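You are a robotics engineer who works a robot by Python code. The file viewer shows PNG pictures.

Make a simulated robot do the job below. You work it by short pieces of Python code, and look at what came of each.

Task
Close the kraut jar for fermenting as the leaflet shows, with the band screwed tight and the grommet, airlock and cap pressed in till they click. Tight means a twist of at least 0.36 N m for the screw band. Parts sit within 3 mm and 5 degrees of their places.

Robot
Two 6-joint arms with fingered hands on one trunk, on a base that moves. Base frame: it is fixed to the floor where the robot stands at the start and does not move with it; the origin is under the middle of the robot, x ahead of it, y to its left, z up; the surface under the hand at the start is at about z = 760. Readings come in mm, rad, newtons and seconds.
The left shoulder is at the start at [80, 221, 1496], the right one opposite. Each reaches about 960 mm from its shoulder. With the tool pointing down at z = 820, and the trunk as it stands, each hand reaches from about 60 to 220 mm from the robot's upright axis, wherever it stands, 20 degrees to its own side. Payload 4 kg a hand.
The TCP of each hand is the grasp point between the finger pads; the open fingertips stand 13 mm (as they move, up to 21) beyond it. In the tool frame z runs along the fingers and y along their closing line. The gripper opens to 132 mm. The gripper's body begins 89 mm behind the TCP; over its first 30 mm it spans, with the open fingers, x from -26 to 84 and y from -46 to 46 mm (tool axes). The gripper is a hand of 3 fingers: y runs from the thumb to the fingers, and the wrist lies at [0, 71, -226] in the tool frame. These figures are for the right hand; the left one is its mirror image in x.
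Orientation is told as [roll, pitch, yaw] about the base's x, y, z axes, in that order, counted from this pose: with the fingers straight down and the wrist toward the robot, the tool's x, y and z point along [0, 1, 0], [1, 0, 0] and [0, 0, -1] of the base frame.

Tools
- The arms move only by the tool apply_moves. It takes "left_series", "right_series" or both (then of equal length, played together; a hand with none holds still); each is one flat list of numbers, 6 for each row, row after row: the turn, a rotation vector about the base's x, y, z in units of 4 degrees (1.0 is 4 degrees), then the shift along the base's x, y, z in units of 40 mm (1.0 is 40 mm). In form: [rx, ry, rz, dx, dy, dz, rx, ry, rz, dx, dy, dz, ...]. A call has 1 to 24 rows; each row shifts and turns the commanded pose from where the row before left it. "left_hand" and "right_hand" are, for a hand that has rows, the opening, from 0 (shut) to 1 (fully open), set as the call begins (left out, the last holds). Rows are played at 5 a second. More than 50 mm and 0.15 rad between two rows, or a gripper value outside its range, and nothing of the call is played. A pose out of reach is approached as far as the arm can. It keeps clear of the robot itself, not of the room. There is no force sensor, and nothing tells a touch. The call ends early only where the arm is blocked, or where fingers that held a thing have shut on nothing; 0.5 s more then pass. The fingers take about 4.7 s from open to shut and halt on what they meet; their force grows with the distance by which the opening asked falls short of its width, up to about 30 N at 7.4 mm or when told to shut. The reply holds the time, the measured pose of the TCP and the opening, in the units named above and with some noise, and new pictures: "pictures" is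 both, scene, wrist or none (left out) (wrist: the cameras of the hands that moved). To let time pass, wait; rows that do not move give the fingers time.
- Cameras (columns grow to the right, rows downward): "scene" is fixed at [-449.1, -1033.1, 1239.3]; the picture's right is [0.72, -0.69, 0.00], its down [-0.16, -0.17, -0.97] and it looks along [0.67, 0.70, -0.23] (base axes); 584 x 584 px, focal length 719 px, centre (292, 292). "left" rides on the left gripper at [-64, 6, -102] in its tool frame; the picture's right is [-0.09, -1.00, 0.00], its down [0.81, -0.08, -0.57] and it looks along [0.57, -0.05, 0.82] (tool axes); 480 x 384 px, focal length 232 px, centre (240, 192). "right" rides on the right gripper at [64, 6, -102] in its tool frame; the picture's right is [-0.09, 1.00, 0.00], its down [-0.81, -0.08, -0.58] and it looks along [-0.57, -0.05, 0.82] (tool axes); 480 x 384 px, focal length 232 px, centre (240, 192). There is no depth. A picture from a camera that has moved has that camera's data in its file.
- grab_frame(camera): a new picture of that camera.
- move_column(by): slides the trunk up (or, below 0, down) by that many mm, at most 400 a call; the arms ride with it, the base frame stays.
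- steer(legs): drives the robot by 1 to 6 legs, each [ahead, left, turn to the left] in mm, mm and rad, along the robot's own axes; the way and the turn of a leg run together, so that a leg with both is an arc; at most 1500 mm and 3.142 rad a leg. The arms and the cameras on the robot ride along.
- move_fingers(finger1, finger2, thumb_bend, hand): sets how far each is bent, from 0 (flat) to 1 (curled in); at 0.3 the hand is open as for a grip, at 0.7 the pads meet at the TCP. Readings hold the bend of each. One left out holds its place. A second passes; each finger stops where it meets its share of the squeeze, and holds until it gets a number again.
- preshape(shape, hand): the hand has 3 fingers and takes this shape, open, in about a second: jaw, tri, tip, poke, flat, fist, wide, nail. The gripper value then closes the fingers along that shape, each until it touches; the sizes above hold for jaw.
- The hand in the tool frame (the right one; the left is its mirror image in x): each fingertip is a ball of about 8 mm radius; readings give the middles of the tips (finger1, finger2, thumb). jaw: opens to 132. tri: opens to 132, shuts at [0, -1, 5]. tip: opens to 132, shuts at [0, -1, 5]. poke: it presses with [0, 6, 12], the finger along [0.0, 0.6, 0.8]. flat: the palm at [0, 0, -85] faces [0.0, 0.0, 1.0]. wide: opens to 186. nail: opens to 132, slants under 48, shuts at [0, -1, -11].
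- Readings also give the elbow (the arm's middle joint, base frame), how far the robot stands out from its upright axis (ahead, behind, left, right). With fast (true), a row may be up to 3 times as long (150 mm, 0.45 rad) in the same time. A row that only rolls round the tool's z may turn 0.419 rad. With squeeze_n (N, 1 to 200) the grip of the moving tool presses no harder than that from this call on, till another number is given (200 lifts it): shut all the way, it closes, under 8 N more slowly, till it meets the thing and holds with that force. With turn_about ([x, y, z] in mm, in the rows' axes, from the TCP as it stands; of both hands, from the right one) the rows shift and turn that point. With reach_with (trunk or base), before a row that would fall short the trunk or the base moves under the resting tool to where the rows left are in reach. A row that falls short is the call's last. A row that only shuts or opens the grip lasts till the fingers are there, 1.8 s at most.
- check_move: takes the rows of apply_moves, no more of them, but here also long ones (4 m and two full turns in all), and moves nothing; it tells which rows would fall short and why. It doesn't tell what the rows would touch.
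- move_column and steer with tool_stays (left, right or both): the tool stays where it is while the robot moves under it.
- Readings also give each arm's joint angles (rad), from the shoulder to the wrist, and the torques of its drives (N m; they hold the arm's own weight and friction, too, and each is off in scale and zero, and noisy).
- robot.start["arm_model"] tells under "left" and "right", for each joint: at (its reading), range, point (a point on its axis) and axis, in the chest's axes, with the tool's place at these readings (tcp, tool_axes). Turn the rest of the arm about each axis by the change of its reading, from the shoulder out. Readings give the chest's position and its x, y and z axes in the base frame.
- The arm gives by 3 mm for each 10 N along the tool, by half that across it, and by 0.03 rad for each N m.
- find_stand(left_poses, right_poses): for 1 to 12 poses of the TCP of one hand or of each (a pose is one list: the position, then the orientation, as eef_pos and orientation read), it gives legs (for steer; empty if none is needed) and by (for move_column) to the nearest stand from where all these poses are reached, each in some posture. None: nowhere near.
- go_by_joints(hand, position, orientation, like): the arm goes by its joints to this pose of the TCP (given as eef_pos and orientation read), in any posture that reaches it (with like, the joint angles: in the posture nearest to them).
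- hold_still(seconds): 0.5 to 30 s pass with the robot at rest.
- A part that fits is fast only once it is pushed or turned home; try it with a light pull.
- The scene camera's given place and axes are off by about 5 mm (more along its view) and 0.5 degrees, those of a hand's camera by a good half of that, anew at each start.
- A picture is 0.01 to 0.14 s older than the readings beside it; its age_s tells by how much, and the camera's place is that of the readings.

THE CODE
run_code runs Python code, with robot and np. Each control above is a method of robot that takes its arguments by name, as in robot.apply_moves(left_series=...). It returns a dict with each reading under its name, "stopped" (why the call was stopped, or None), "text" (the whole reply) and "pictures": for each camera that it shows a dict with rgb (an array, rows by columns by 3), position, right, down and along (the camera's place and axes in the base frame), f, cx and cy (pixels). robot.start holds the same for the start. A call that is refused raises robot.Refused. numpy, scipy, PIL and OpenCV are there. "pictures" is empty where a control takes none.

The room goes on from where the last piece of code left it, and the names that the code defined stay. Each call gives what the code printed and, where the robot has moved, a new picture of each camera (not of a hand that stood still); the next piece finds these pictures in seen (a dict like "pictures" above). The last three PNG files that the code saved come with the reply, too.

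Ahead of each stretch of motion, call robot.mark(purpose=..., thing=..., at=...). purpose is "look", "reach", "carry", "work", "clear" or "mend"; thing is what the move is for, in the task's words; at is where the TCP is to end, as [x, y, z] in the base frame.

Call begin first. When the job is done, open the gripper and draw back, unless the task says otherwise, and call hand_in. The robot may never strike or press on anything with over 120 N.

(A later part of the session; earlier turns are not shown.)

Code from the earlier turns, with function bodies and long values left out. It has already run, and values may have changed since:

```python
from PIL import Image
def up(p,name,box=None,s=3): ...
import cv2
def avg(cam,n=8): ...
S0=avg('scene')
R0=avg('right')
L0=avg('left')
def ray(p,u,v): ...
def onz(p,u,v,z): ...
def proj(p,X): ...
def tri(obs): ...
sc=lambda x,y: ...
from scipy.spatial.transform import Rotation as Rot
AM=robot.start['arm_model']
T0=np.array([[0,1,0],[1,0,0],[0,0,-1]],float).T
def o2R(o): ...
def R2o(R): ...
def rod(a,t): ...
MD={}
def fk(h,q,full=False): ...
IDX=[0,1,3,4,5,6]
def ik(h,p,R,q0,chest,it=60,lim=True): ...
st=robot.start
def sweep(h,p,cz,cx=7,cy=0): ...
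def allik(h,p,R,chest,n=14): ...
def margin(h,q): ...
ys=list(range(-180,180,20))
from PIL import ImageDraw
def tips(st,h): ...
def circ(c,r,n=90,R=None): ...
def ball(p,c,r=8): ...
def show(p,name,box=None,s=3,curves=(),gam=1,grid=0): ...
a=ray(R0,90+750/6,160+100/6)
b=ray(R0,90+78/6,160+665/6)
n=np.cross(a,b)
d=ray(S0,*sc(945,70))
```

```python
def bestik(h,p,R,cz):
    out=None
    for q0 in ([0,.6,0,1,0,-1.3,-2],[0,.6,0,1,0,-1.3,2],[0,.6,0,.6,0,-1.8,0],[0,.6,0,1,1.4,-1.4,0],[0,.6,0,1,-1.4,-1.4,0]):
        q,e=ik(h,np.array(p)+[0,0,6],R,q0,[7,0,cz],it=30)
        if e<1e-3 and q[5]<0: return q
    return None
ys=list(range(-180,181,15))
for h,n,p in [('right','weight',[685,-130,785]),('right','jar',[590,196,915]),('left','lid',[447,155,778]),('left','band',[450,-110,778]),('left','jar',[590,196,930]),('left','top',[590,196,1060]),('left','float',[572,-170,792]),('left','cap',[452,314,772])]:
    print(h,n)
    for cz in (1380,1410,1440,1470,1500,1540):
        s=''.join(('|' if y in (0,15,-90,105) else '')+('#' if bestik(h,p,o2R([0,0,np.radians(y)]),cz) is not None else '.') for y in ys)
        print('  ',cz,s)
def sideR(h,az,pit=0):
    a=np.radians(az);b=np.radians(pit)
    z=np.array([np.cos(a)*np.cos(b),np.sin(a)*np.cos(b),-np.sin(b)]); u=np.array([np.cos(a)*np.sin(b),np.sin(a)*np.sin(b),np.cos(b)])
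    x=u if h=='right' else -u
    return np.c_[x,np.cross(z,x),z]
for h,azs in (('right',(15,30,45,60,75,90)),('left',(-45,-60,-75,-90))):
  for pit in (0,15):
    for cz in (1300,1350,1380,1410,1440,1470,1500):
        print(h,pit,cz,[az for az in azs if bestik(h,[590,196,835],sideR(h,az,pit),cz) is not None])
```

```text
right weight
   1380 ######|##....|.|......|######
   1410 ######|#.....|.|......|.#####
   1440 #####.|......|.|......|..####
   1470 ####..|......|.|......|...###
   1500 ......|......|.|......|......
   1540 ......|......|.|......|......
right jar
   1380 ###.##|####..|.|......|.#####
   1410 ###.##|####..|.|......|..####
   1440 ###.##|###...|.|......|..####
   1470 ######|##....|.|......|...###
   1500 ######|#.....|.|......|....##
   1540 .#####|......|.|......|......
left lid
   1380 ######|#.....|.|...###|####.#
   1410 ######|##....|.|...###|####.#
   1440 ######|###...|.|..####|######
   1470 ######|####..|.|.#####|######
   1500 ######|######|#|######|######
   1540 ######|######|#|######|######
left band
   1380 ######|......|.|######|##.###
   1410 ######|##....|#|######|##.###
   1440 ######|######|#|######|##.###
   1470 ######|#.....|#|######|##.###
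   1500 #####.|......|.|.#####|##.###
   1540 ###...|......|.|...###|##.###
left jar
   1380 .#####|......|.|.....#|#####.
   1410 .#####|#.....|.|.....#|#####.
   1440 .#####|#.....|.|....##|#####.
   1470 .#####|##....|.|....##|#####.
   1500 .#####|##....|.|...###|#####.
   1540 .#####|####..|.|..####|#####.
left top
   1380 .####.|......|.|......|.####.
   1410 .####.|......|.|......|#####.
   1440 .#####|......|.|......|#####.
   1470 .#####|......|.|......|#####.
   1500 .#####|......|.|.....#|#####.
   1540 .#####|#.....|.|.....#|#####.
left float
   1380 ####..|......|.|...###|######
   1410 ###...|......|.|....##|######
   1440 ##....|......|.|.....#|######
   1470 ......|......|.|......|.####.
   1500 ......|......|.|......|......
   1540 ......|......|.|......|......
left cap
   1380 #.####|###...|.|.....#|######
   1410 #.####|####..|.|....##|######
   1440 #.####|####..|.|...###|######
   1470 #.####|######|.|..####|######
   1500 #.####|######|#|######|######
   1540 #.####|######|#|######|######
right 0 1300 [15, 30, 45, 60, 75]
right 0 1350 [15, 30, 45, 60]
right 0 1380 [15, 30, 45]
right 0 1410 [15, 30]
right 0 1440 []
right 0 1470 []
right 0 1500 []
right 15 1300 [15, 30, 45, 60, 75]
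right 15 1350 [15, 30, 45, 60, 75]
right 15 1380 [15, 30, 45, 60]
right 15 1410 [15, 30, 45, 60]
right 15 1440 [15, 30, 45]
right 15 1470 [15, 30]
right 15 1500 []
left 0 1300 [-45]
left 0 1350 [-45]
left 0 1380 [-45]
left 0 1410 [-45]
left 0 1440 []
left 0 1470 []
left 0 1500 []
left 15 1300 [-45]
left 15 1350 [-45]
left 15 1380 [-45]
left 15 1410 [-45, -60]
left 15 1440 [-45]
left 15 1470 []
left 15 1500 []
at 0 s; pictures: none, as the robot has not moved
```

```python
from scipy.spatial.transform import Slerp
from scipy.interpolate import PchipInterpolator
fr=[robot.grab_frame(camera='right')['pictures']['right'] for i in range(6)]
print(np.array([np.r_[f['position'],f['along']*1000] for f in fr]))
print(np.std([f['rgb'].astype(float) for f in fr],0).mean())
CMD={h:(np.array(st[h+'_eef_pos']),o2R(st[h+'_orientation'])) for h in ('left','right')}
LAST=[st]
def Y(d): return o2R([0,0,np.radians(d)])
def ang(A,B): return np.linalg.norm(Rot.from_matrix(A@B.T).as_rotvec())
def mkpath(h,wps,v=40,w=.135):
    ps=[CMD[h][0]]+[np.array(p,float) for p,R in wps]; Rs=[CMD[h][1]]+[R for p,R in wps]
    d=[max(np.linalg.norm(ps[i+1]-ps[i])/v,ang(Rs[i+1],Rs[i])/w,1e-3) for i in range(len(wps))]
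    t=np.r_[0,np.cumsum(d)]
    return PchipInterpolator(t/t[-1],np.array(ps)),Slerp(t/t[-1],Rot.from_matrix(np.array(Rs))),t[-1]
def ease(n):
    w=np.minimum(1,np.minimum(np.arange(1,n+1),np.arange(n,0,-1))/2.5) if n>3 else np.ones(n)
    return np.clip(np.r_[0,np.cumsum(w)]/w.sum(),0,1)
def plan(v=40,w=.135,n=None,**wp):
    pa={h:mkpath(h,wp[h],v,w) for h in wp}
    n=n or max(1,int(np.ceil(max(p[2] for p in pa.values()))))
    while True:
        s=ease(n); out={}; ok=True
        for h,(fp,fr,T) in pa.items():
            P=fp(s); R=fr(s); dw=(R[1:]*R[:-1].inv()).as_rotvec(); dp=np.diff(P,axis=0)
            if np.linalg.norm(dp,axis=1).max()>min(49,v*1.25) or np.linalg.norm(dw,axis=1).max()>w*1.1: ok=False
            out[h]=(np.c_[dw/np.radians(4),dp/40],P,R.as_matrix())
        if ok: return out
        n+=1
def test(cz=None,**k):
    pl=plan(**k)
    for h,(rows,P,R) in pl.items():
        q=np.array(LAST[0][h+'_joint angles']); ch=np.array(LAST[0]['chest position']); 
        if cz: ch[2]=cz
        o=[]
        for p,r in zip(P[1:],R[1:]):
            q,e=ik(h,p+[0,0,6],r,q,ch); o.append('X' if e>2e-3 else '%.2f'%margin(h,q))
        print(h,len(rows),'rows; margins',' '.join(o),'end q',q[IDX],'elbow',fk(h,q,True)[2][3]+ch)
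    if not cz and all(len(x[0])<=24 for x in pl.values()):
        print(robot.check_move(**{h+'_series':pl[h][0].ravel().tolist() for h in pl})['text'])
def rep(r,hs=('left','right')):
    LAST[0]=r
    print('t',r['time_s'],'stopped',r['stopped'],'chest',r['chest position'])
    for h in hs:
        print(' ',h,r[h+'_eef_pos'],np.degrees(r[h+'_orientation']),'err',np.array(r[h+'_eef_pos'])-CMD[h][0],'w',r[h+'_width'],'q',np.array(r[h+'_joint angles'])[IDX],'tau',np.array(r[h+'_joint torques'])[IDX])
def go(v=40,w=.135,n=None,lh=None,rh=None,extra={},pad=0,quiet=False,**wp):
    pl=plan(v=v,w=w,n=n,**wp)
    rows={h:np.r_[pl[h][0],np.zeros((pad,6))] for h in pl}; N=len(next(iter(rows.values())))
    for i in range(0,N,24):
        kw={h+'_series':rows[h][i:i+24].ravel().tolist() for h in pl}
        if lh is not None: kw['left_hand']=lh/132
        if rh is not None: kw['right_hand']=rh/132
        r=robot.apply_moves(**kw,**extra)
        for h in pl:
            j=min(i+24,len(pl[h][0])); CMD[h]=(pl[h][1][j],pl[h][2][j])
        if r['stopped']: print(r['text']); break
    LAST[0]=r
    if not quiet: rep(r,list(pl))
    return r
def column(by,stays=None):
    r=robot.move_column(by=by,**({'tool_stays':stays} if stays else {}))
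    for h in CMD:
        if stays not in (h,'both'): CMD[h]=(CMD[h][0]+[0,0,by],CMD[h][1])
    rep(r); return r
Lmid=(np.array([620,310,1080]),Rot.from_euler('z',55,degrees=True).as_matrix()@o2R([0,-.5,0]))
test(right=[([690,-100,1036],Y(-35))],left=[Lmid])
test(right=[([690,-100,1036],Y(-35)),([690,-128,980],Y(-88))],left=[Lmid,([630,390,1080],Y(145))])
```

```text
[[ 685.3   -5.9 1137.2  -55.2 -572.  -818.4]
 [ 685.3   -5.9 1137.2  -55.2 -572.  -818.4]
 [ 685.3   -5.9 1137.2  -55.2 -572.  -818.4]
 [ 685.3   -5.9 1137.2  -55.2 -572.  -818.4]
 [ 685.3   -5.9 1137.2  -55.2 -572.  -818.4]
 [ 685.3   -5.9 1137.2  -55.2 -572.  -818.4]]
9.477247684215563
right 9 rows; margins X X X X X X X X X end q [-0.12  0.97  0.56  0.5  -2.01  0.84] elbow [ 410.17 -181.46 1318.55]
left 9 rows; margins X X X X X X X X X end q [ 0.1   0.46  1.65  0.19 -2.01  0.97] elbow [ 281.22  241.04 1179.31]
left hand would fall short: row 1, 2, 3, 4, 5, 6, 7, 8, 9 (row 1: joint 5 at its end (1 is at the shoulder); short by 7.0 mm and 0.035 rad; no clear posture reaches the last pose from here; it does with the base -100.0 mm ahead and 0.0 to the left; it does with the tool turned by [0.052, -0.244, -0.087] rad about the base axes; with reach_with the robot looks for a place from which the rows are in reach)
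right hand would fall short: row 6, 8 (row 6: joint 3 at its end (1 is at the shoulder); short by 5.0 mm and 0.087 rad; no clear posture reaches the last pose from here; it does with the tool turned by [0.436, -0.297, 0.0] rad about the base axes; with reach_with the robot looks for a place from which the rows are in reach)
left fingertips at the last pose, as now bent (base frame): [[668.0, 358.0, 1112.0], [648.0, 372.0, 1112.0], [583.0, 258.0, 1041.0]]
right fingertips at the last pose, as now bent (base frame): [[753.0, -134.0, 1033.0], [739.0, -154.0, 1033.0], [624.0, -58.0, 1034.0]]
right 20 rows; margins X X X 0.01 X X X X X 0.00 0.03 0.06 0.10 0.14 0.18 0.23 0.28 0.33 0.38 0.40 end q [-0.04  0.69  0.93  0.7  -1.61  1.6 ] elbow [ 349.35 -211.33 1233.24]
left 20 rows; margins X X X X X X X X X X X X 0.01 0.07 0.13 0.19 0.25 0.31 0.36 0.38 end q [ 0.4   0.5   1.55  0.58 -1.62  2.29] elbow [ 277.31  304.11 1187.32]
left hand would fall short: row 1, 2, 3, 4, 5, 6, 7 (row 1: joint 5 at its end (1 is at the shoulder); short by 11.0 mm and 0.052 rad; another posture of the arm reaches the last pose; with reach_with the robot looks for a place from which the rows are in reach)
right hand would fall short: row 8, 10, 12, 16, 18 (row 8: joint 3 at its end (1 is at the shoulder); short by 4.0 mm and 0.087 rad; another posture of the arm reaches the last pose; with reach_with the robot looks for a place from which the rows are in reach)
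left fingertips at the last pose, as now bent (base frame): [[576.0, 442.0, 1076.0], [562.0, 423.0, 1076.0], [691.0, 347.0, 1077.0]]
right fingertips at the last pose, as now bent (base frame): [[700.0, -203.0, 977.0], [676.0, -204.0, 977.0], [683.0, -54.0, 978.0]]
at 0 s; pictures: scene
```

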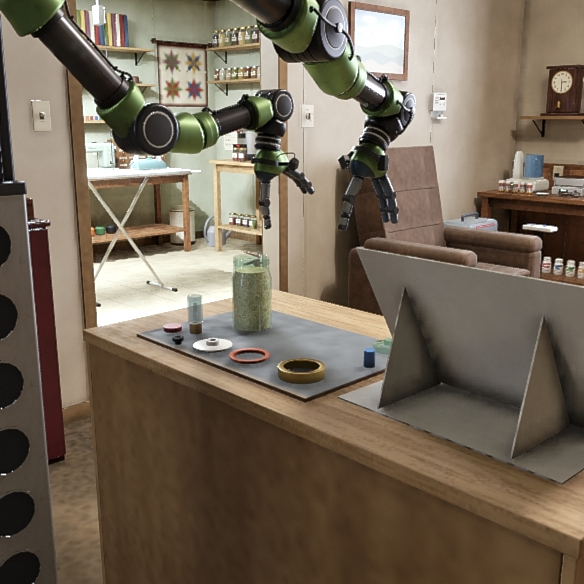

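```python
def jpath(h,p,R,k=10,start=None):
    ch=np.array(LAST[0]['chest position']); p0,R0_=start or CMD[h]
    q0,e0=ik(h,np.array(p0)+[0,0,6],R0_,LAST[0][h+'_joint angles'],ch,lim=False)
    q1=None
    for s in (q0,[0,.6,0,1,0,-1.3,-2],[0,.6,0,1,0,-1.3,2],[0,.6,0,.6,0,-1.8,0],[0,.6,0,1,1.4,-1.4,0],[0,.6,0,1,-1.4,-1.4,0]):
        q,e=ik(h,np.array(p)+[0,0,6],R,s,ch)
        if e<1e-3 and q[5]<0: q1=q;break
    assert q1 is not None,'no ik'
    out=[]
    for s in np.linspace(0,1,k+1)[1:-1]:
        x,r=fk(h,q0+(q1-q0)*s); out.append((x+ch-[0,0,6],r))
    return out+[(np.array(p,float),R)]
def pw(w):
    for p,R in w: print('  ',np.round(p),np.round(np.degrees(R2o(R))))
wr=jpath('right',[688,-128,960],Y(-92)); wl=jpath('left',[650,385,1080],Y(145))
pw(wr);pw(wl)
test(right=wr,left=wl)
```

```text
[ 688.  -79. 1024.] [-1. -3. -8.]
   [ 697.  -88. 1012.] [ -1.  -6. -17.]
   [ 703.  -96. 1002.] [ -1.  -8. -26.]
   [ 707. -105.  992.] [ -0.  -9. -35.]
   [ 708. -112.  984.] [  1. -10. -45.]
   [ 708. -119.  977.] [  1.  -9. -55.]
   [ 705. -124.  971.] [  2.  -8. -64.]
   [ 700. -127.  966.] [  2.  -6. -74.]
   [ 695. -128.  962.] [  1.  -3. -83.]
   [ 688. -128.  960.] [  0.   0. -92.]
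   [ 736.  253. 1043.] [ -2. -32.  15.]
   [ 737.  284. 1050.] [ -5. -34.  31.]
   [ 733.  314. 1055.] [ -8. -34.  48.]
   [ 724.  339. 1059.] [-12. -32.  64.]
   [ 712.  360. 1061.] [-15. -28.  80.]
   [ 698.  376. 1063.] [-16. -23.  95.]
   [ 683.  386. 1065.] [-15. -17. 108.]
   [ 670.  390. 1068.] [-12. -11. 121.]
   [ 658.  389. 1072.] [ -7.  -5. 133.]
   [ 650.  385. 1080.] [  0.   0. 145.]
right 20 rows; margins X 0.04 0.06 0.03 X X X X X X X X X X X X X X X X end q [-0.03  0.99  0.57  0.78 -1.44 -2.94] elbow [ 415.48 -209.75 1324.4 ]
left 20 rows; margins X 0.01 0.04 0.06 0.09 0.11 0.13 0.16 0.18 0.20 0.23 0.25 0.27 0.30 0.32 0.34 0.37 0.39 0.41 0.42 end q [ 0.38  0.54  1.48  0.57 -1.59  2.29] elbow [ 291.27  304.54 1196.72]
right hand would fall short: row 6, 9, 11, 13, 15, 17, 19 (row 6: joint 3 at its end (1 is at the shoulder); short by 7.0 mm and 0.087 rad; another posture of the arm reaches the last pose; with reach_with the robot looks for a place from which the rows are in reach)
left fingertips at the last pose, as now bent (base frame): [[596.0, 437.0, 1076.0], [582.0, 417.0, 1076.0], [711.0, 342.0, 1077.0]]
right fingertips at the last pose, as now bent (base frame): [[693.0, -204.0, 957.0], [669.0, -203.0, 957.0], [686.0, -55.0, 958.0]]
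at 0 s; pictures: scene
```

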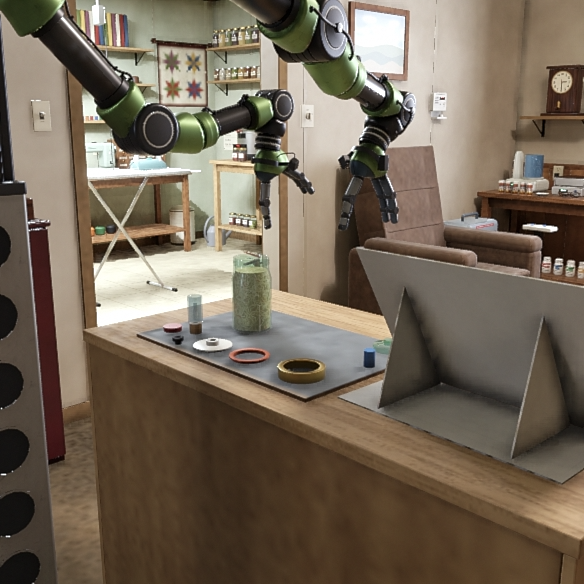

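```python
def camT(p): return np.c_[p['right'],p['down'],p['along']]
MOUNT={}
for h in ('left','right'):
    p=st['pictures'][h]; R=o2R(st[h+'_orientation'])
    MOUNT[h]=(R.T@(p['position']-st[h+'_eef_pos']),R.T@camT(p)); print(MOUNT[h])
def vcam(h,pos,R):
    C=R@MOUNT[h][1]; return dict(position=np.array(pos)+R@MOUNT[h][0],right=C[:,0],down=C[:,1],along=C[:,2],f=231.9,cx=240,cy=192)
V={}
def snap(name,cam,n=10):
    p=avg(cam,n); p['cam']=cam; p['st']={k:v for k,v in LAST[0].items() if k!='pictures'}; V[name]=p; return p
for n,p,c in (('S0',S0,'scene'),('R0',R0,'right'),('L0',L0,'left')):
    p['cam']=c; p['st']=st; V[n]=p
pm=np.array([708,-102,1020.]); om=np.radians([-2,-9,-28])
print(proj(vcam('right',pm,o2R(om)),[[499,-203,1018],[488,-630,1018],[616,-228,763],[605,-655,763]]))
q,e=ik('right',pm+[0,0,6],o2R(om),[-.15,1.0,0,.5,.35,-1.9,.7],st['chest position']); print(q,e)
if e<1e-3:
    robot.mark(purpose='reach',thing='glass weight',at=[685,-130,785])
    r=robot.go_by_joints(hand='right',position=pm.tolist(),orientation=om.tolist(),like=q.tolist())
    CMD['right']=(pm,o2R(om)); rep(r)
    p=snap('R1','right'); show(p,'a.png',None,3,grid=20)
```

```text
(array([ -62.94,    6.97, -101.08]), array([[-0.09,  0.81,  0.57],
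       [-1.  , -0.08, -0.05],
       [-0.  , -0.57,  0.82]]))
(array([  63.69,    5.76, -101.28]), array([[-0.09, -0.82, -0.57],
       [ 1.  , -0.08, -0.05],
       [ 0.  , -0.57,  0.82]]))
[[118.54 363.43]
 [292.84 409.15]
 [213.37 175.92]
 [301.91 277.45]]
[-0.16  0.97  0.    0.54  0.32 -1.95  0.72] 1.601001229066661e-05
t 1.4 stopped None chest [6.8, 0.3, 1497.3]
  left [728.8, 220.8, 1037.3] [ -0.11 -28.59  -0.06] err [0.3 0.  0.5] w 131.9 q [ 0.    0.65  1.17  0.   -2.02 -0.  ] tau [ 1.16 27.94  5.78  0.21 -0.26  0.14]
  right [712.1, -101.1, 1018.8] [ -2.23  -9.   -28.13] err [ 4.1  0.9 -1.2] w 132.1 q [-0.16  0.97  0.53  0.32 -1.94  0.72] tau [ 2.29 24.36  6.11  0.48 -0.26 -0.14]
at 1 s; pictures: scene, right, a.png
```

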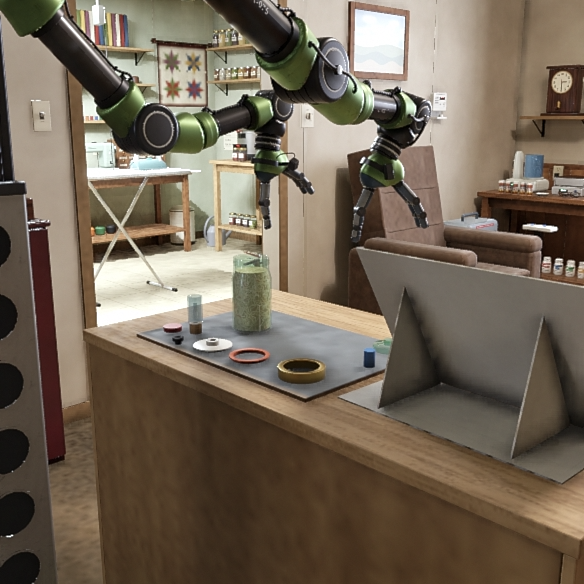

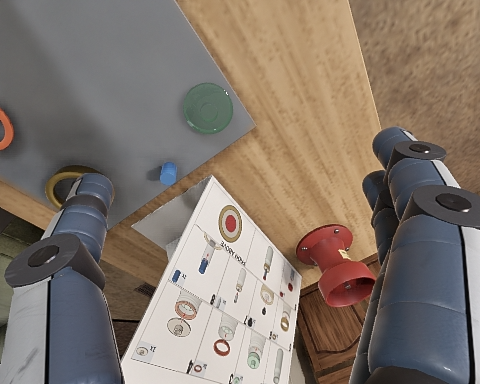

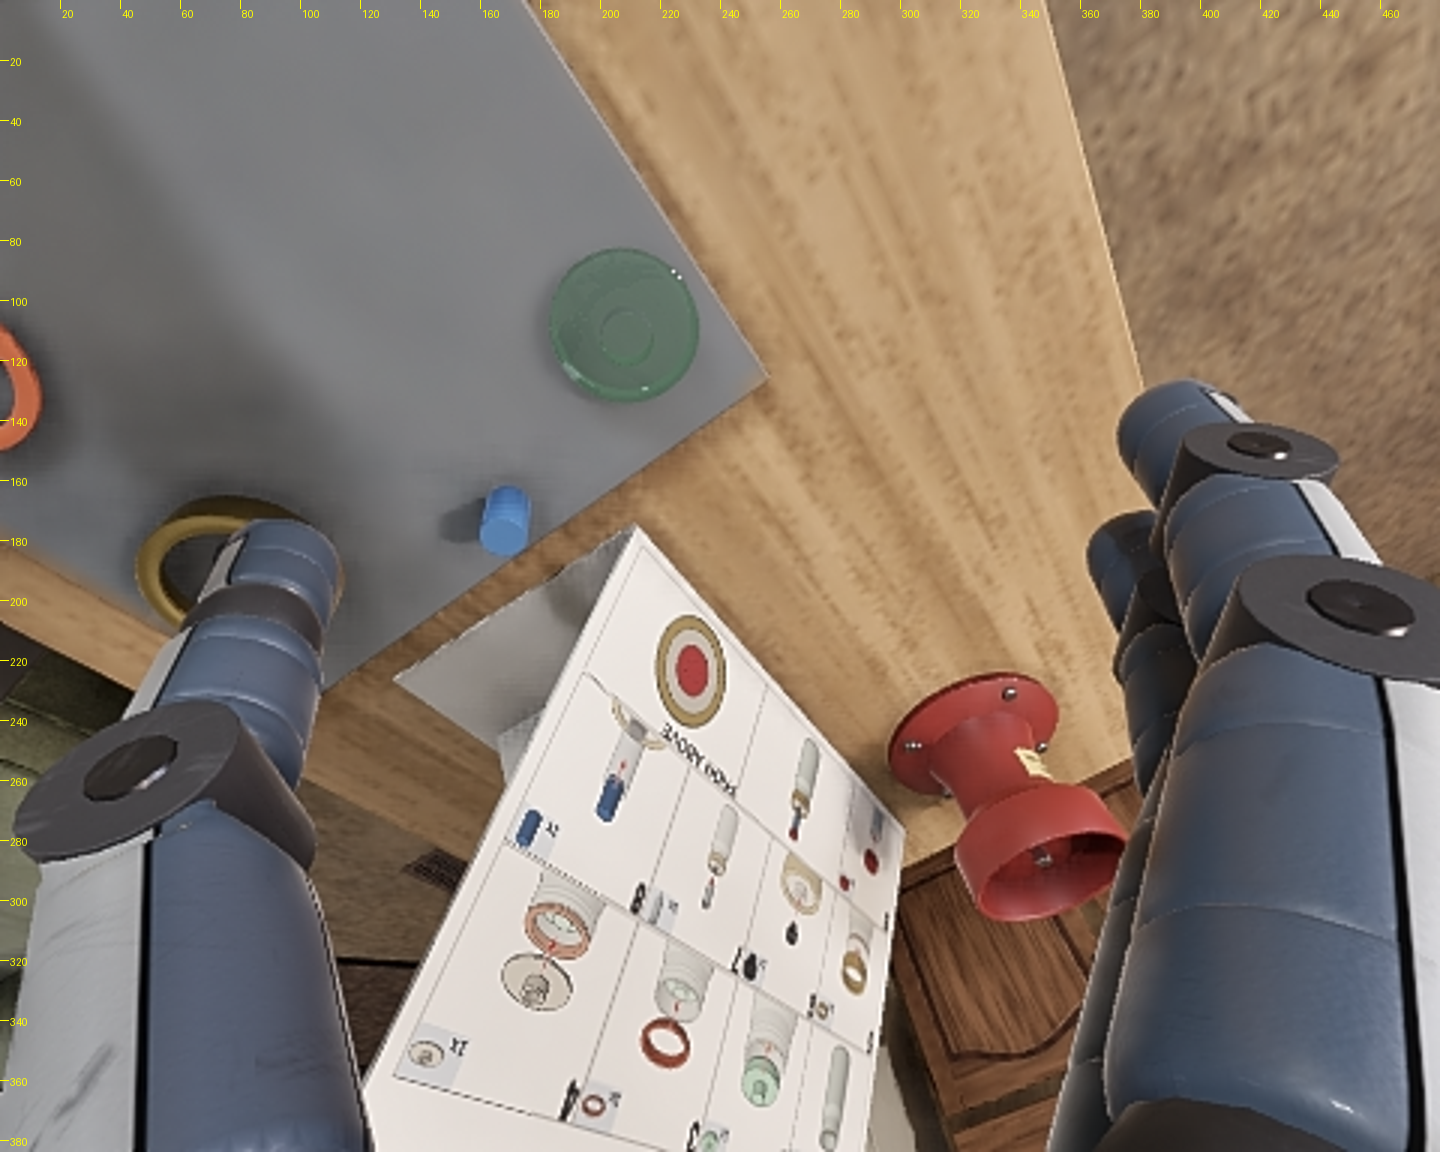

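```python
CMD['right']=(np.array(LAST[0]['right_eef_pos']),o2R(LAST[0]['right_orientation']))
wr=jpath('right',[688,-128,985],Y(-92)); wl=jpath('left',[645,355,1055],Y(145))
test(right=wr,left=wl)
```

```text
right 20 rows; margins 0.11 0.12 0.14 0.16 0.17 0.19 0.21 0.23 0.24 0.26 0.28 0.29 0.31 0.33 0.35 0.36 0.38 0.40 0.41 0.42 end q [-0.04  0.66  0.99  0.7  -1.59  1.68] elbow [ 341.86 -211.43 1225.83]
left 20 rows; margins X 0.02 0.04 0.07 0.10 0.12 0.15 0.18 0.20 0.23 0.26 0.28 0.31 0.34 0.36 0.39 0.41 0.44 0.46 0.47 end q [ 0.33  0.48  1.5   0.55 -1.54  2.31] elbow [ 277.08  288.13 1183.24]
every row is in reach
left fingertips at the last pose, as now bent (base frame): [[591.0, 407.0, 1051.0], [577.0, 388.0, 1051.0], [706.0, 312.0, 1052.0]]
right fingertips at the last pose, as now bent (base frame): [[694.0, -203.0, 981.0], [670.0, -202.0, 981.0], [686.0, -54.0, 982.0]]
at 1 s; pictures: scene
```

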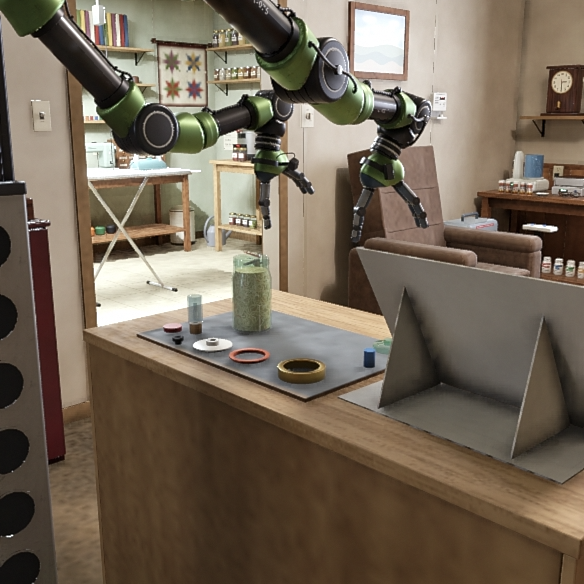

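```python
robot.mark(purpose='reach',thing='glass weight',at=[685,-130,785])
r=go(right=wr,left=wl,rh=56)
snap('R2','right');snap('L2','left');snap('S2','scene')
if not r['stopped']:
    column(-95)
    snap('R3','right');snap('L3','left');snap('S3','scene')
    show(V['R2'],'a.png',None,2.5,grid=20);show(V['R3'],'b.png',None,2.5,grid=20);show(V['L3'],'c.png',None,2.5,grid=20)
print(LAST[0]['text'])
```

```text
t 6.6 stopped None chest [4.6, 0.6, 1496.7]
  right [685.5, -127.6, 985.4] [  0.23  -0.34 -91.5 ] err [-2.5  0.4  0.4] w 55.2 q [-0.04  0.64  1.03  0.69 -1.6   1.68] tau [ 2.06 21.55  6.34  0.74  0.07 -0.17]
  left [644.3, 354.6, 1056.5] [ -0.06  -0.06 145.07] err [-0.7 -0.4  1.5] w 131.9 q [ 0.33  0.47  1.52  0.55 -1.54  2.31] tau [ 1.   23.38  6.12  0.46  0.04  0.14]
t 8.4 stopped None chest [5.0, 0.5, 1400.4]
  left [643.3, 354.5, 962.0] [ -0.06  -0.06 145.07] err [-1.7 -0.5  2. ] w 131.9 q [ 0.33  0.47  1.52  0.55 -1.54  2.31] tau [ 1.77 24.35  5.79  0.57  0.2   0.1 ]
  right [686.5, -128.4, 888.6] [  0.34  -0.34 -91.5 ] err [-1.5 -0.4 -1.4] w 55.2 q [-0.04  0.64  1.02  0.69 -1.59  1.68] tau [ 1.88 21.94  6.38  0.69  0.13 -0.16]
time_s: 8.4
left_eef_pos: [643.3, 354.5, 962.0]
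left_orientation: [-0.001, -0.001, 2.532]
left_width: 131.9
left_shape: jaw
left_bend: [0.3, 0.3, 0.3]
left_fingertips: [[-12.1, 73.9, 4.9], [12.0, 74.0, 4.8], [-0.2, -74.5, 3.7]]
left_joint angles: [0.333, 0.471, 0.0, 1.52, 0.548, -1.538, 2.306]
left_joint torques: [1.77, 24.35, 0.03, 5.79, 0.57, 0.2, 0.1]
left_elbow: [273.4, 290.9, 1082.5]
right_eef_pos: [686.5, -128.4, 888.6]
right_orientation: [0.006, -0.006, -1.597]
right_width: 55.2
right_shape: jaw
right_bend: [0.53, 0.53, 0.53]
right_fingertips: [[11.9, 36.0, 4.9], [-11.4, 35.5, 4.8], [-0.8, -37.4, 3.9]]
right_joint angles: [-0.038, 0.642, 0.0, 1.023, 0.691, -1.595, 1.679]
right_joint torques: [1.88, 21.94, -1.68, 6.38, 0.69, 0.13, -0.16]
right_elbow: [336.4, -208.8, 1122.4]
trunk travel left (down, up): [-654.0, 186.0]
robot x, y, heading: [1.1, 1.2, 0.001]
stands out: [774.0, 290.0, 456.0, 294.0]
chest position: [5.0, 0.5, 1400.4]
chest axes: [[1.0, 0.0, -0.0031], [0.0, 1.0, -0.0005], [0.0031, 0.0005, 1.0]]
at 8 s; pictures: scene, right, left, a.png, b.png, c.png
```

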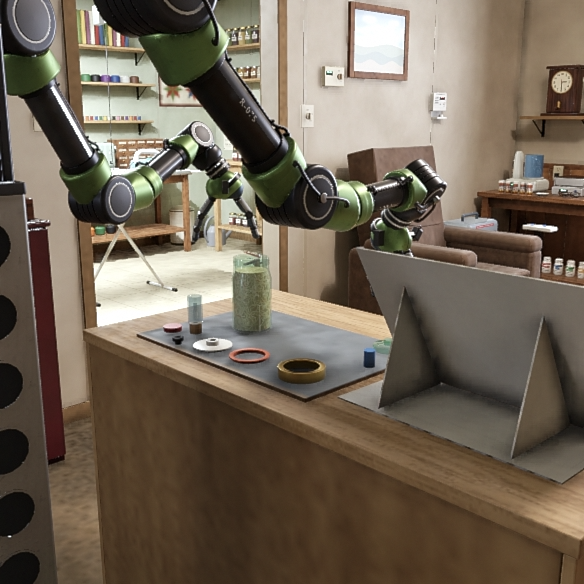

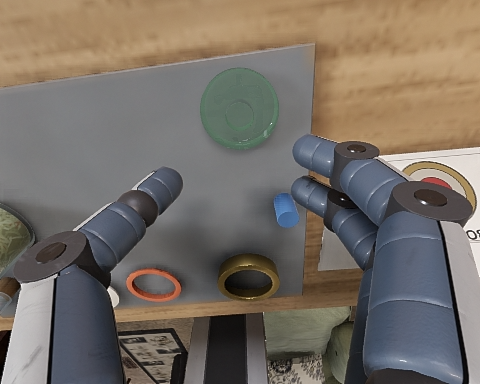

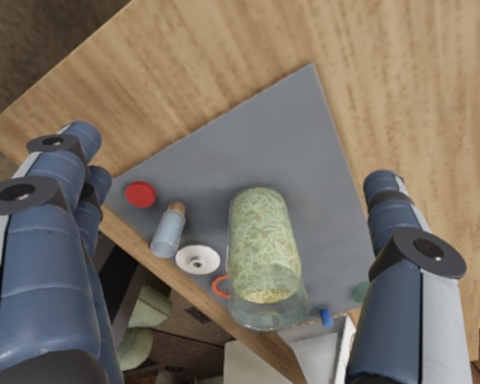

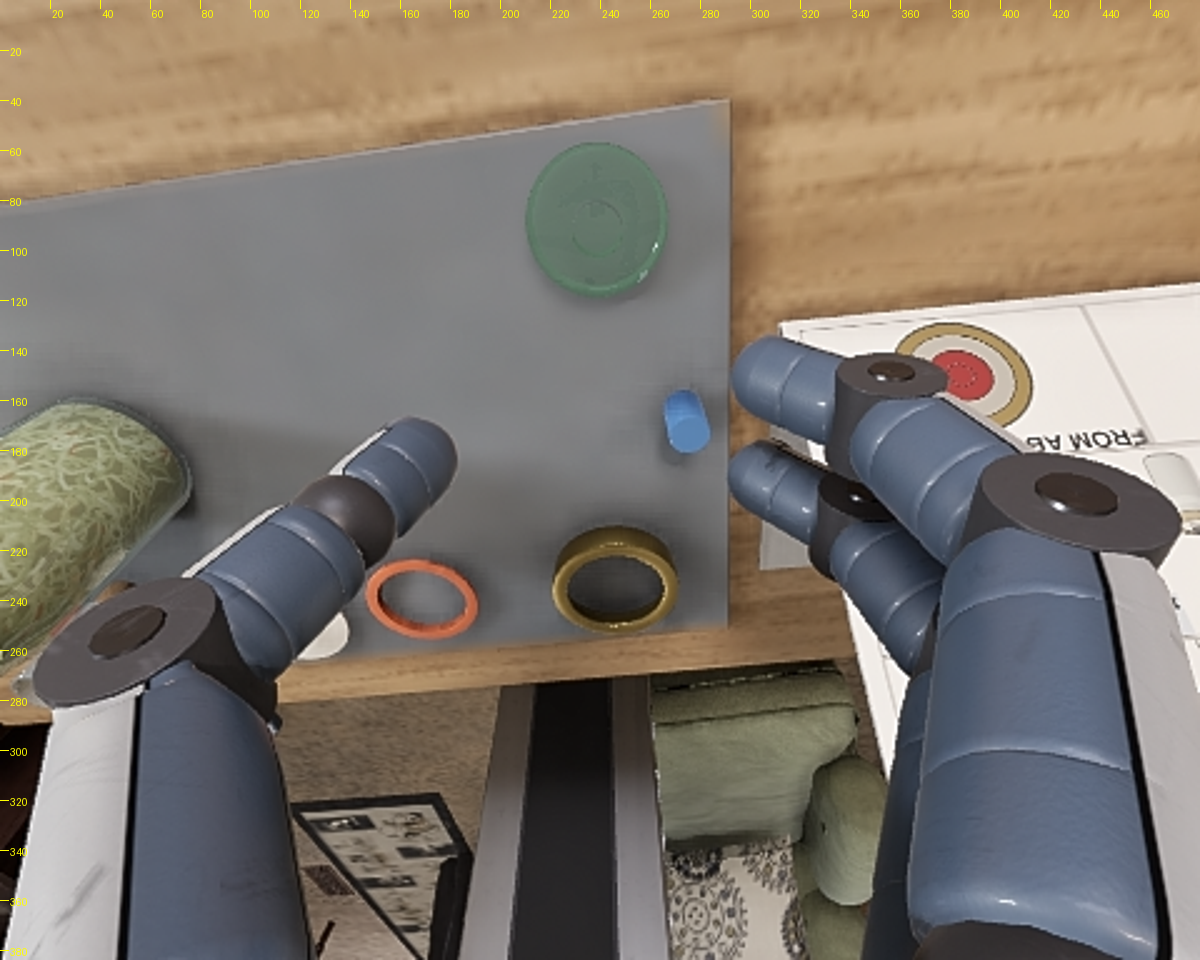

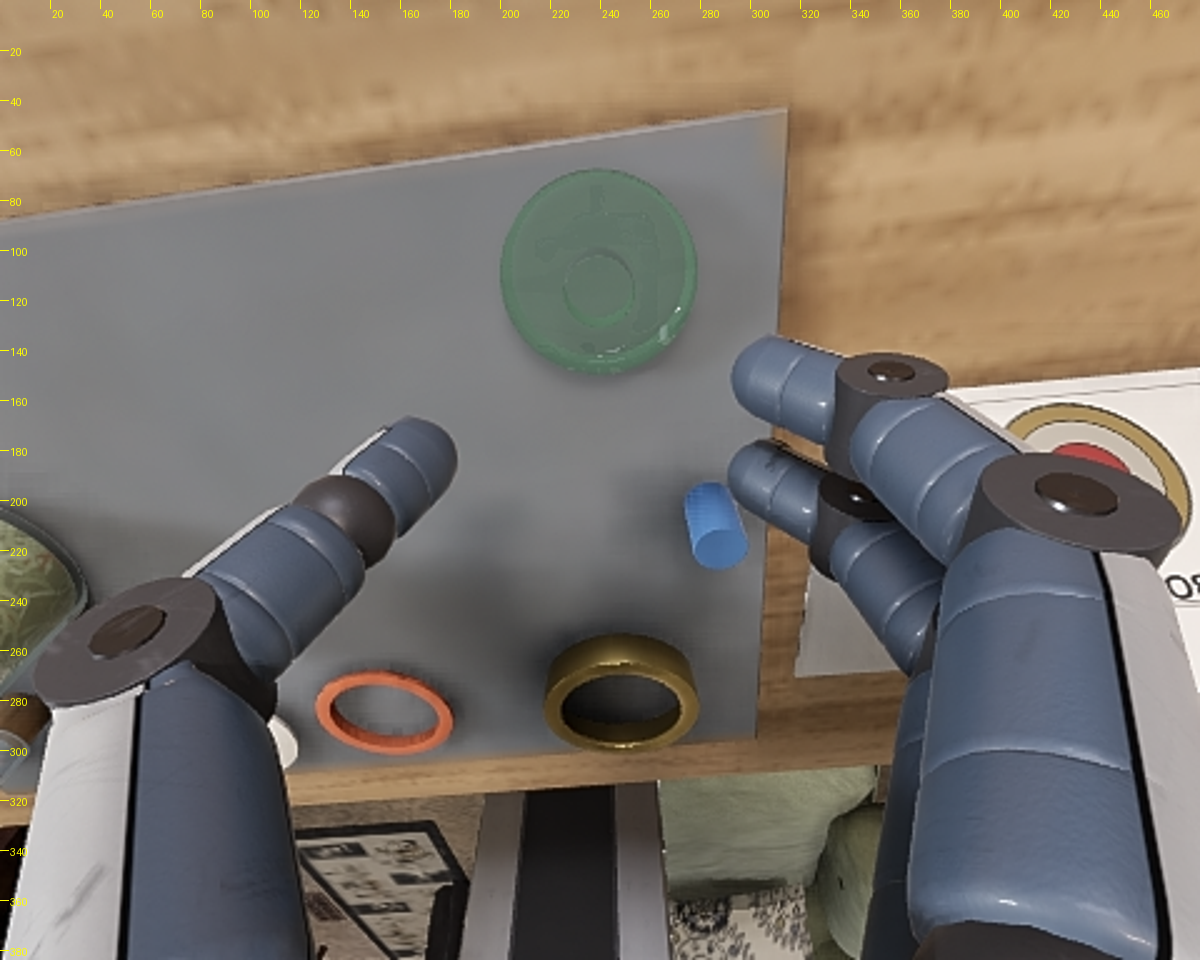

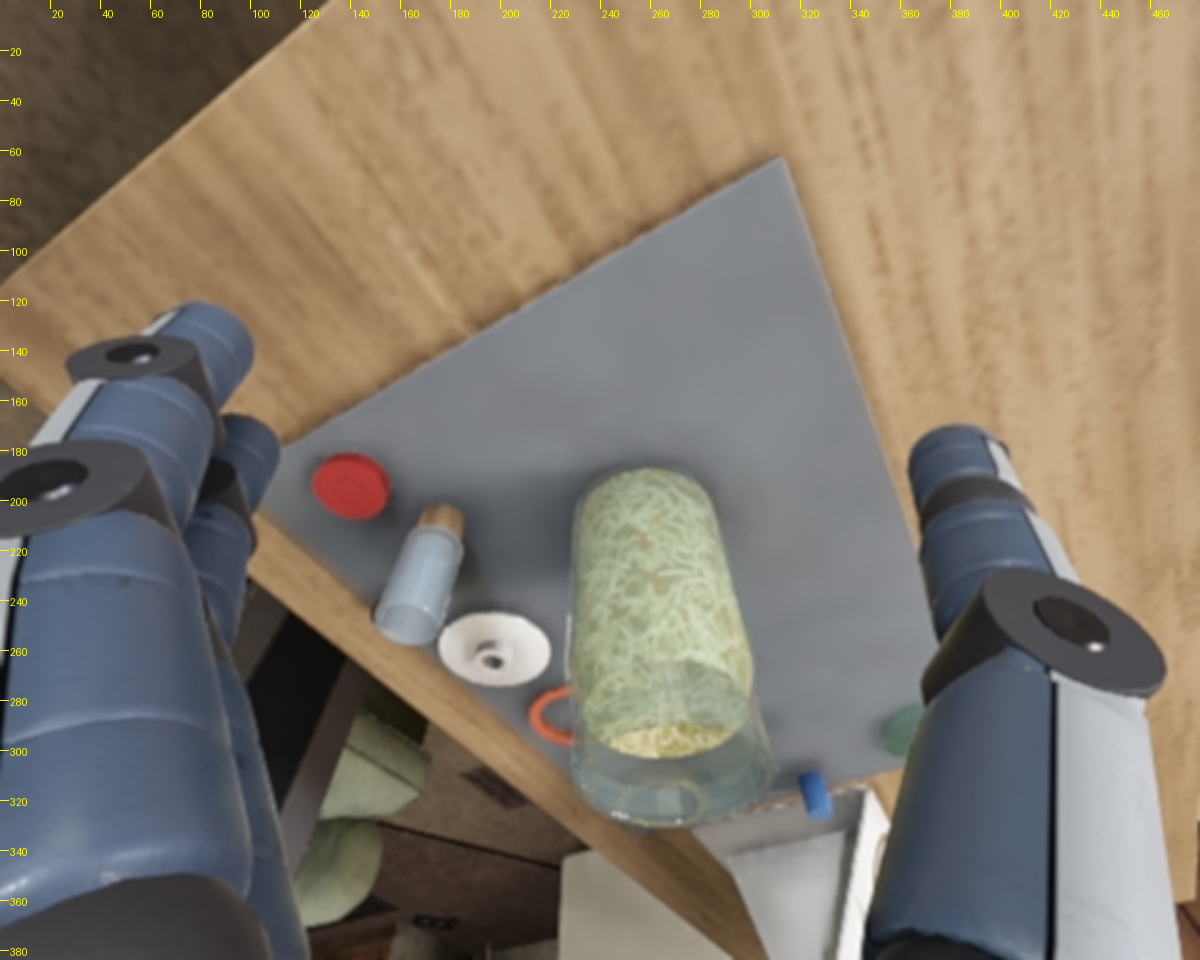

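```python
from scipy.ndimage import map_coordinates, gaussian_filter
from scipy.spatial import ConvexHull
PAR={};PRI={}
def par(n,v,s): PAR[n]=np.array(v,float); PRI[n]=(np.array(v,float),np.broadcast_to(np.array(s,float),np.shape(v)).copy())
for c in ('left','right'): par('m_'+c,np.zeros(6),[2.5]*3+[.005]*3); par('k_'+c,[0,0],[.003,.005])
par('m_scene',np.zeros(6),[5,5,8,.009,.009,.009]); par('k_scene',[0,0],[1e-4,1e-4])
def cam(n):
    p=V[n]; c=p['cam']; C=Rot.from_matrix(camT(p)).as_matrix() if 'C' not in p else p['C']; p['C']=C
    pos=p['position'].copy()
    if c!='scene':
        if 'v_'+n not in PAR: par('v_'+n,np.zeros(6),[.35]*3+[.001]*3)
        v=PAR['v_'+n]; pos=pos+v[:3]; C=Rot.from_rotvec(v[3:]).as_matrix()@C
    m=PAR['m_'+c]; pos=pos+C@m[:3]; C=C@Rot.from_rotvec(m[3:]).as_matrix(); k=PAR['k_'+c]
    return dict(position=pos,right=C[:,0],down=C[:,1],along=C[:,2],f=p['f']*(1+k[0]),k1=k[1],cx=p['cx'],cy=p['cy'],rgb=p['rgb'])
def proj(p,X):
    X=np.asarray(X,float)-p['position']; zz=X@p['along']; a=(X@p['right'])/zz; b=(X@p['down'])/zz
    s=p['f']*(1+p.get('k1',0)*np.minimum(a*a+b*b,2))
    return np.stack([p['cx']+s*a,p['cy']+s*b],-1)
def ray(p,u,v):
    a=(u-p['cx'])/p['f'];b=(v-p['cy'])/p['f']; s=1/(1+p.get('k1',0)*(a*a+b*b))
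    d=p['along']+p['right']*a*s+p['down']*b*s
    return d/np.linalg.norm(d)
def ortho(n,z,box=(300,900,-560,520),s=1):
    p=cam(n); xs=np.arange(box[0],box[1],1/s); ys=np.arange(box[2],box[3],1/s)
    X=np.stack(np.meshgrid(xs,ys,indexing='ij')+(np.full((len(xs),len(ys)),z),) if isinstance(np.meshgrid(xs,ys),tuple) else np.meshgrid(xs,ys,indexing='ij')+[np.full((len(xs),len(ys)),z)],-1)
    uv=proj(p,X).astype(np.float32)-.5; uv[((X-p['position'])@p['along'])<1]=-9
    return cv2.remap(p['rgb'],uv[...,0],uv[...,1],cv2.INTER_CUBIC)
def sheet(name,ims,cols):
    ims=[np.array(i) for i in ims]; h=max(i.shape[0] for i in ims); w=max(i.shape[1] for i in ims); R=-(-len(ims)//cols)
    o=np.zeros((h*R,w*cols,3),np.uint8)
    for k,i in enumerate(ims): o[k//cols*h:k//cols*h+i.shape[0],k%cols*w:k%cols*w+i.shape[1]]=i
    Image.fromarray(o).save(name)
sheet('a.png',[ortho(n,760,s=.65) for n in ('R0','R1','R2','R3','L0','L2','L3','S3')],2)
show(V['L2'],'b.png',None,2.5,grid=20)
q=LAST[0]['right_joint angles']; x,R,pts,axs=fk('right',q,True); pts=pts+LAST[0]['chest position']-[0,0,4]; print(pts)
show(V['S3'],'c.png',(230,130,470,330),5,[ball(S0,pts[3],55),ball(S0,pts[4],45),ball(S0,pts[5],40),ball(S0,(pts[4]+pts[5])/2,30)],grid=20)
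```

```text
[[  78.6  -221.1  1500.4 ]
 [  79.01 -221.   1396.7 ]
 [ 146.73 -218.36 1306.91]
 [ 334.92 -211.15 1120.09]
 [ 447.4  -206.89 1093.05]
 [ 678.67 -198.12 1115.83]
 [ 680.64 -153.36 1062.1 ]]
at 8 s; pictures: a.png, b.png, c.png
```

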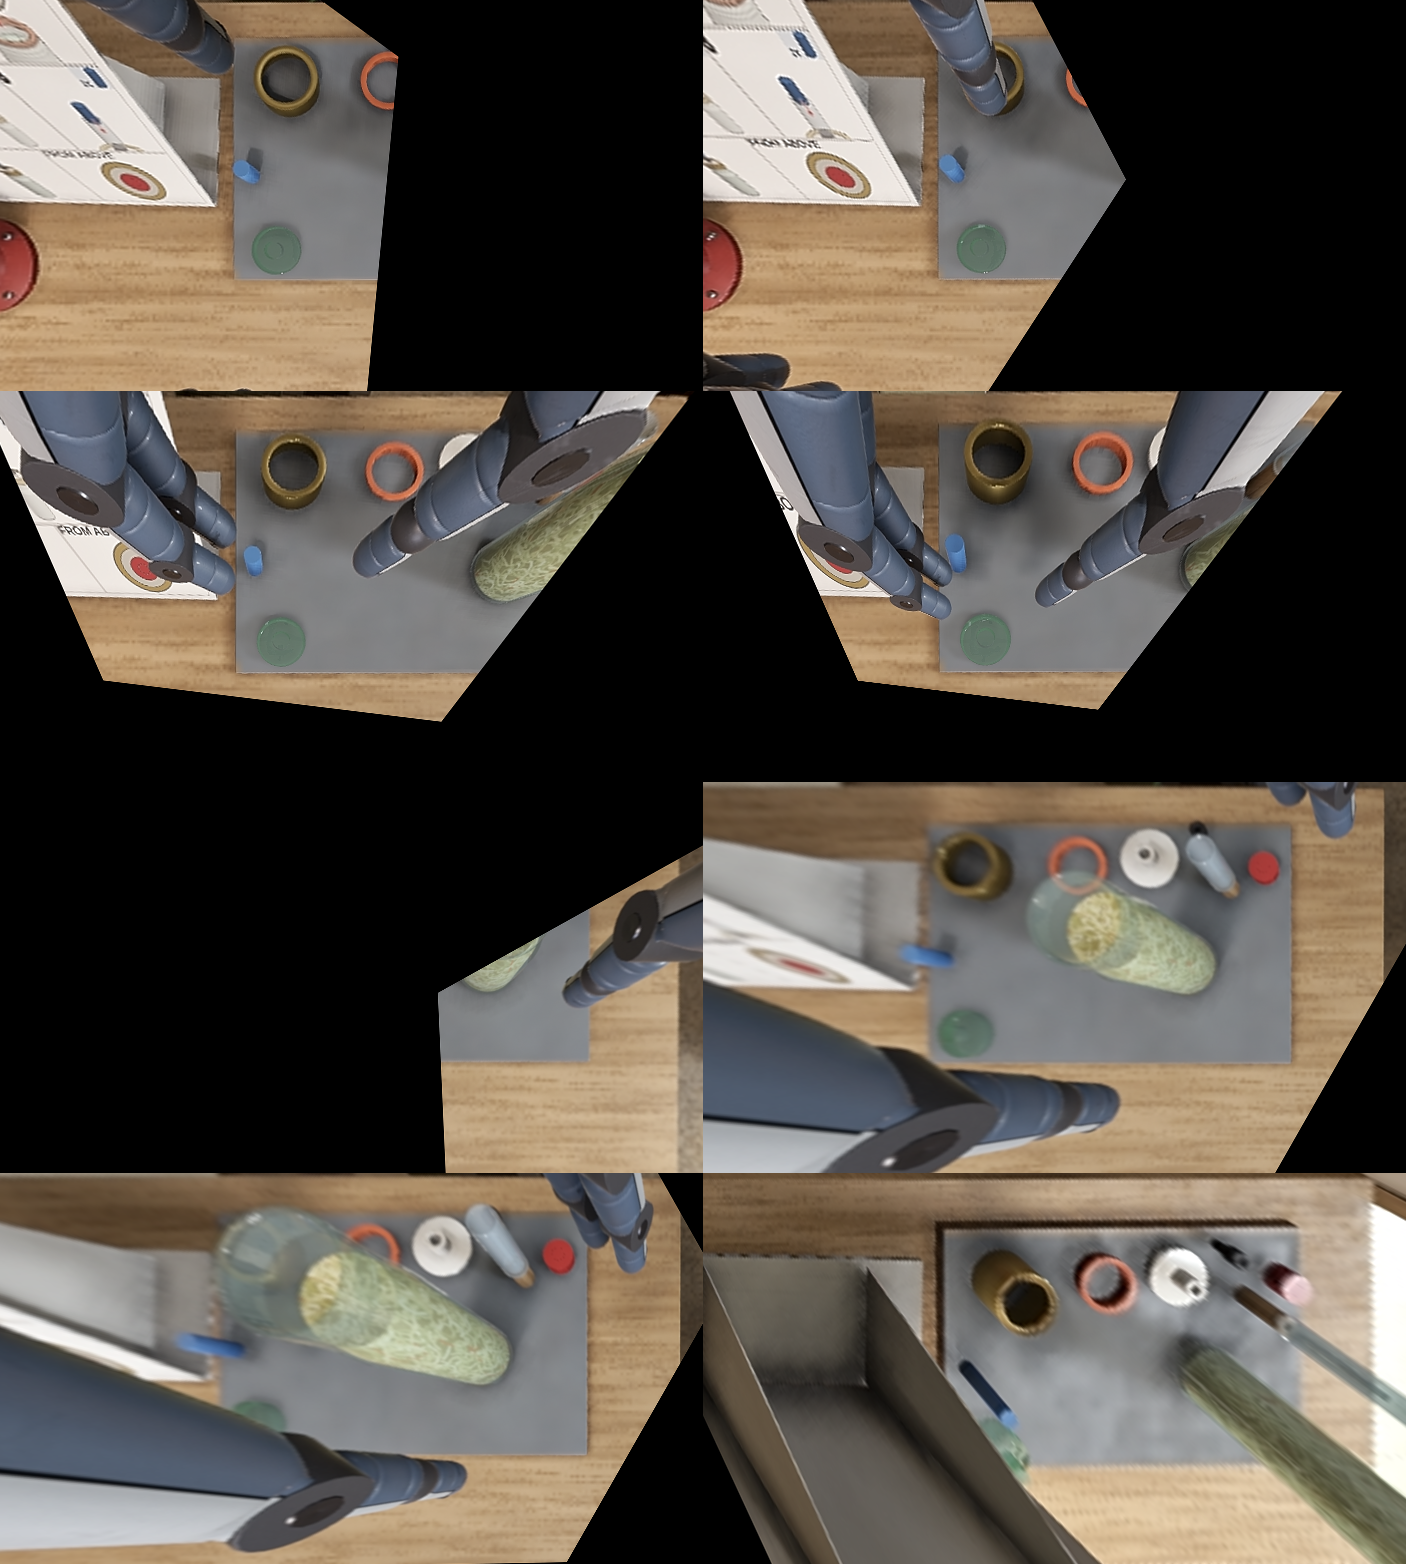

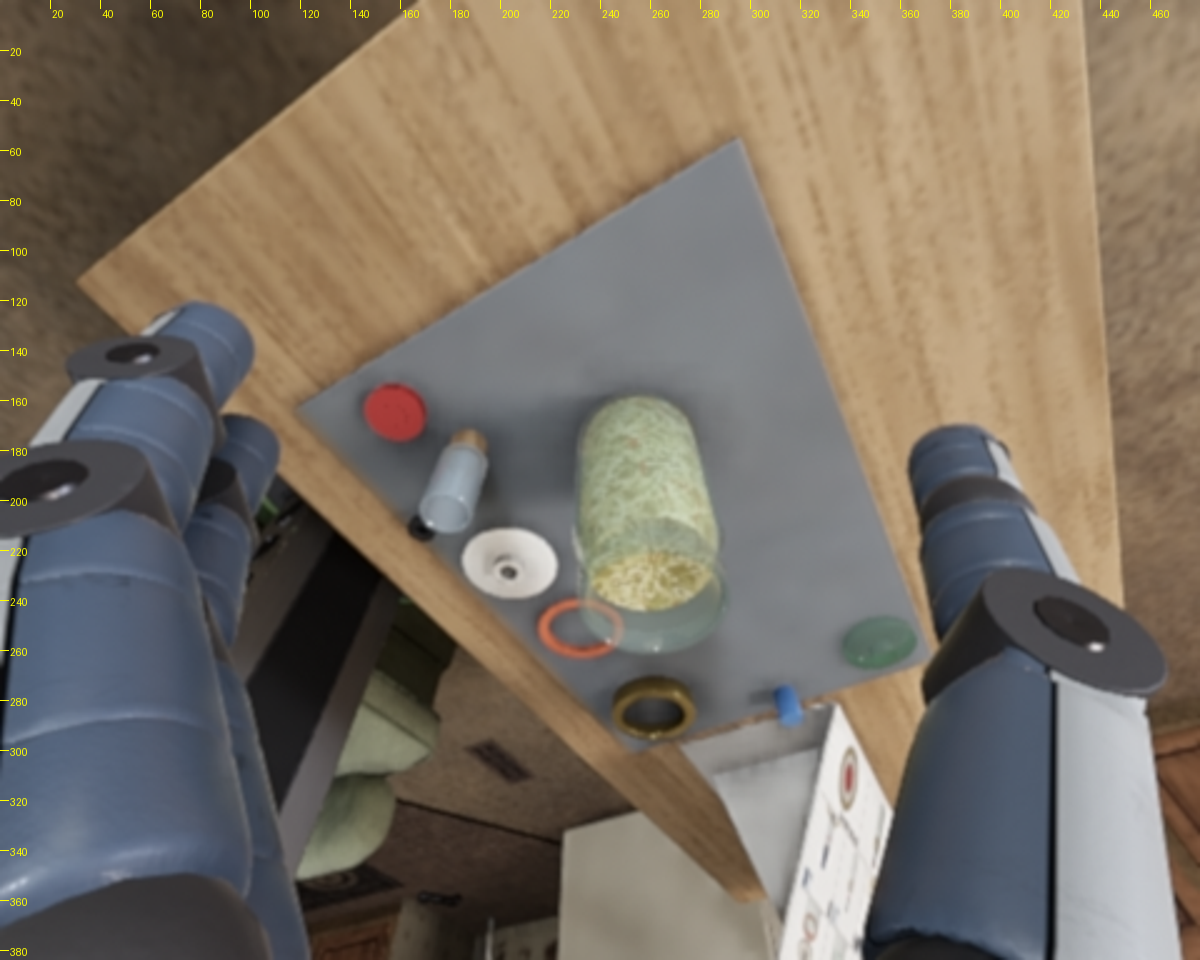

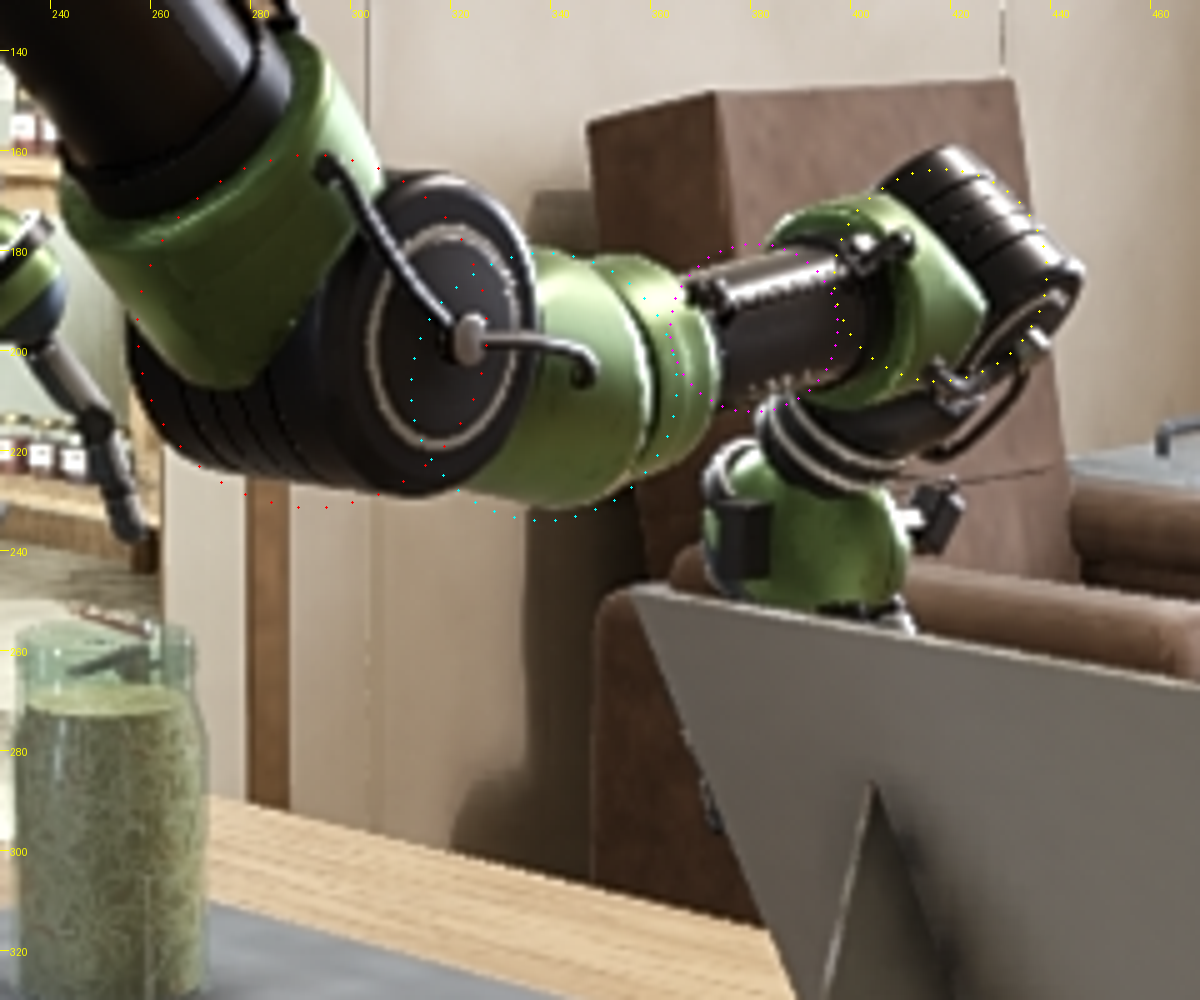

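```python
from matplotlib.path import Path as _P
```

```text
Traceback (most recent call last):
  File "code13", line 2, in <module>
    from matplotlib.path import Path as _P
ModuleNotFoundError: No module named 'matplotlib'
at 8 s; pictures: none, as the robot has not moved
```

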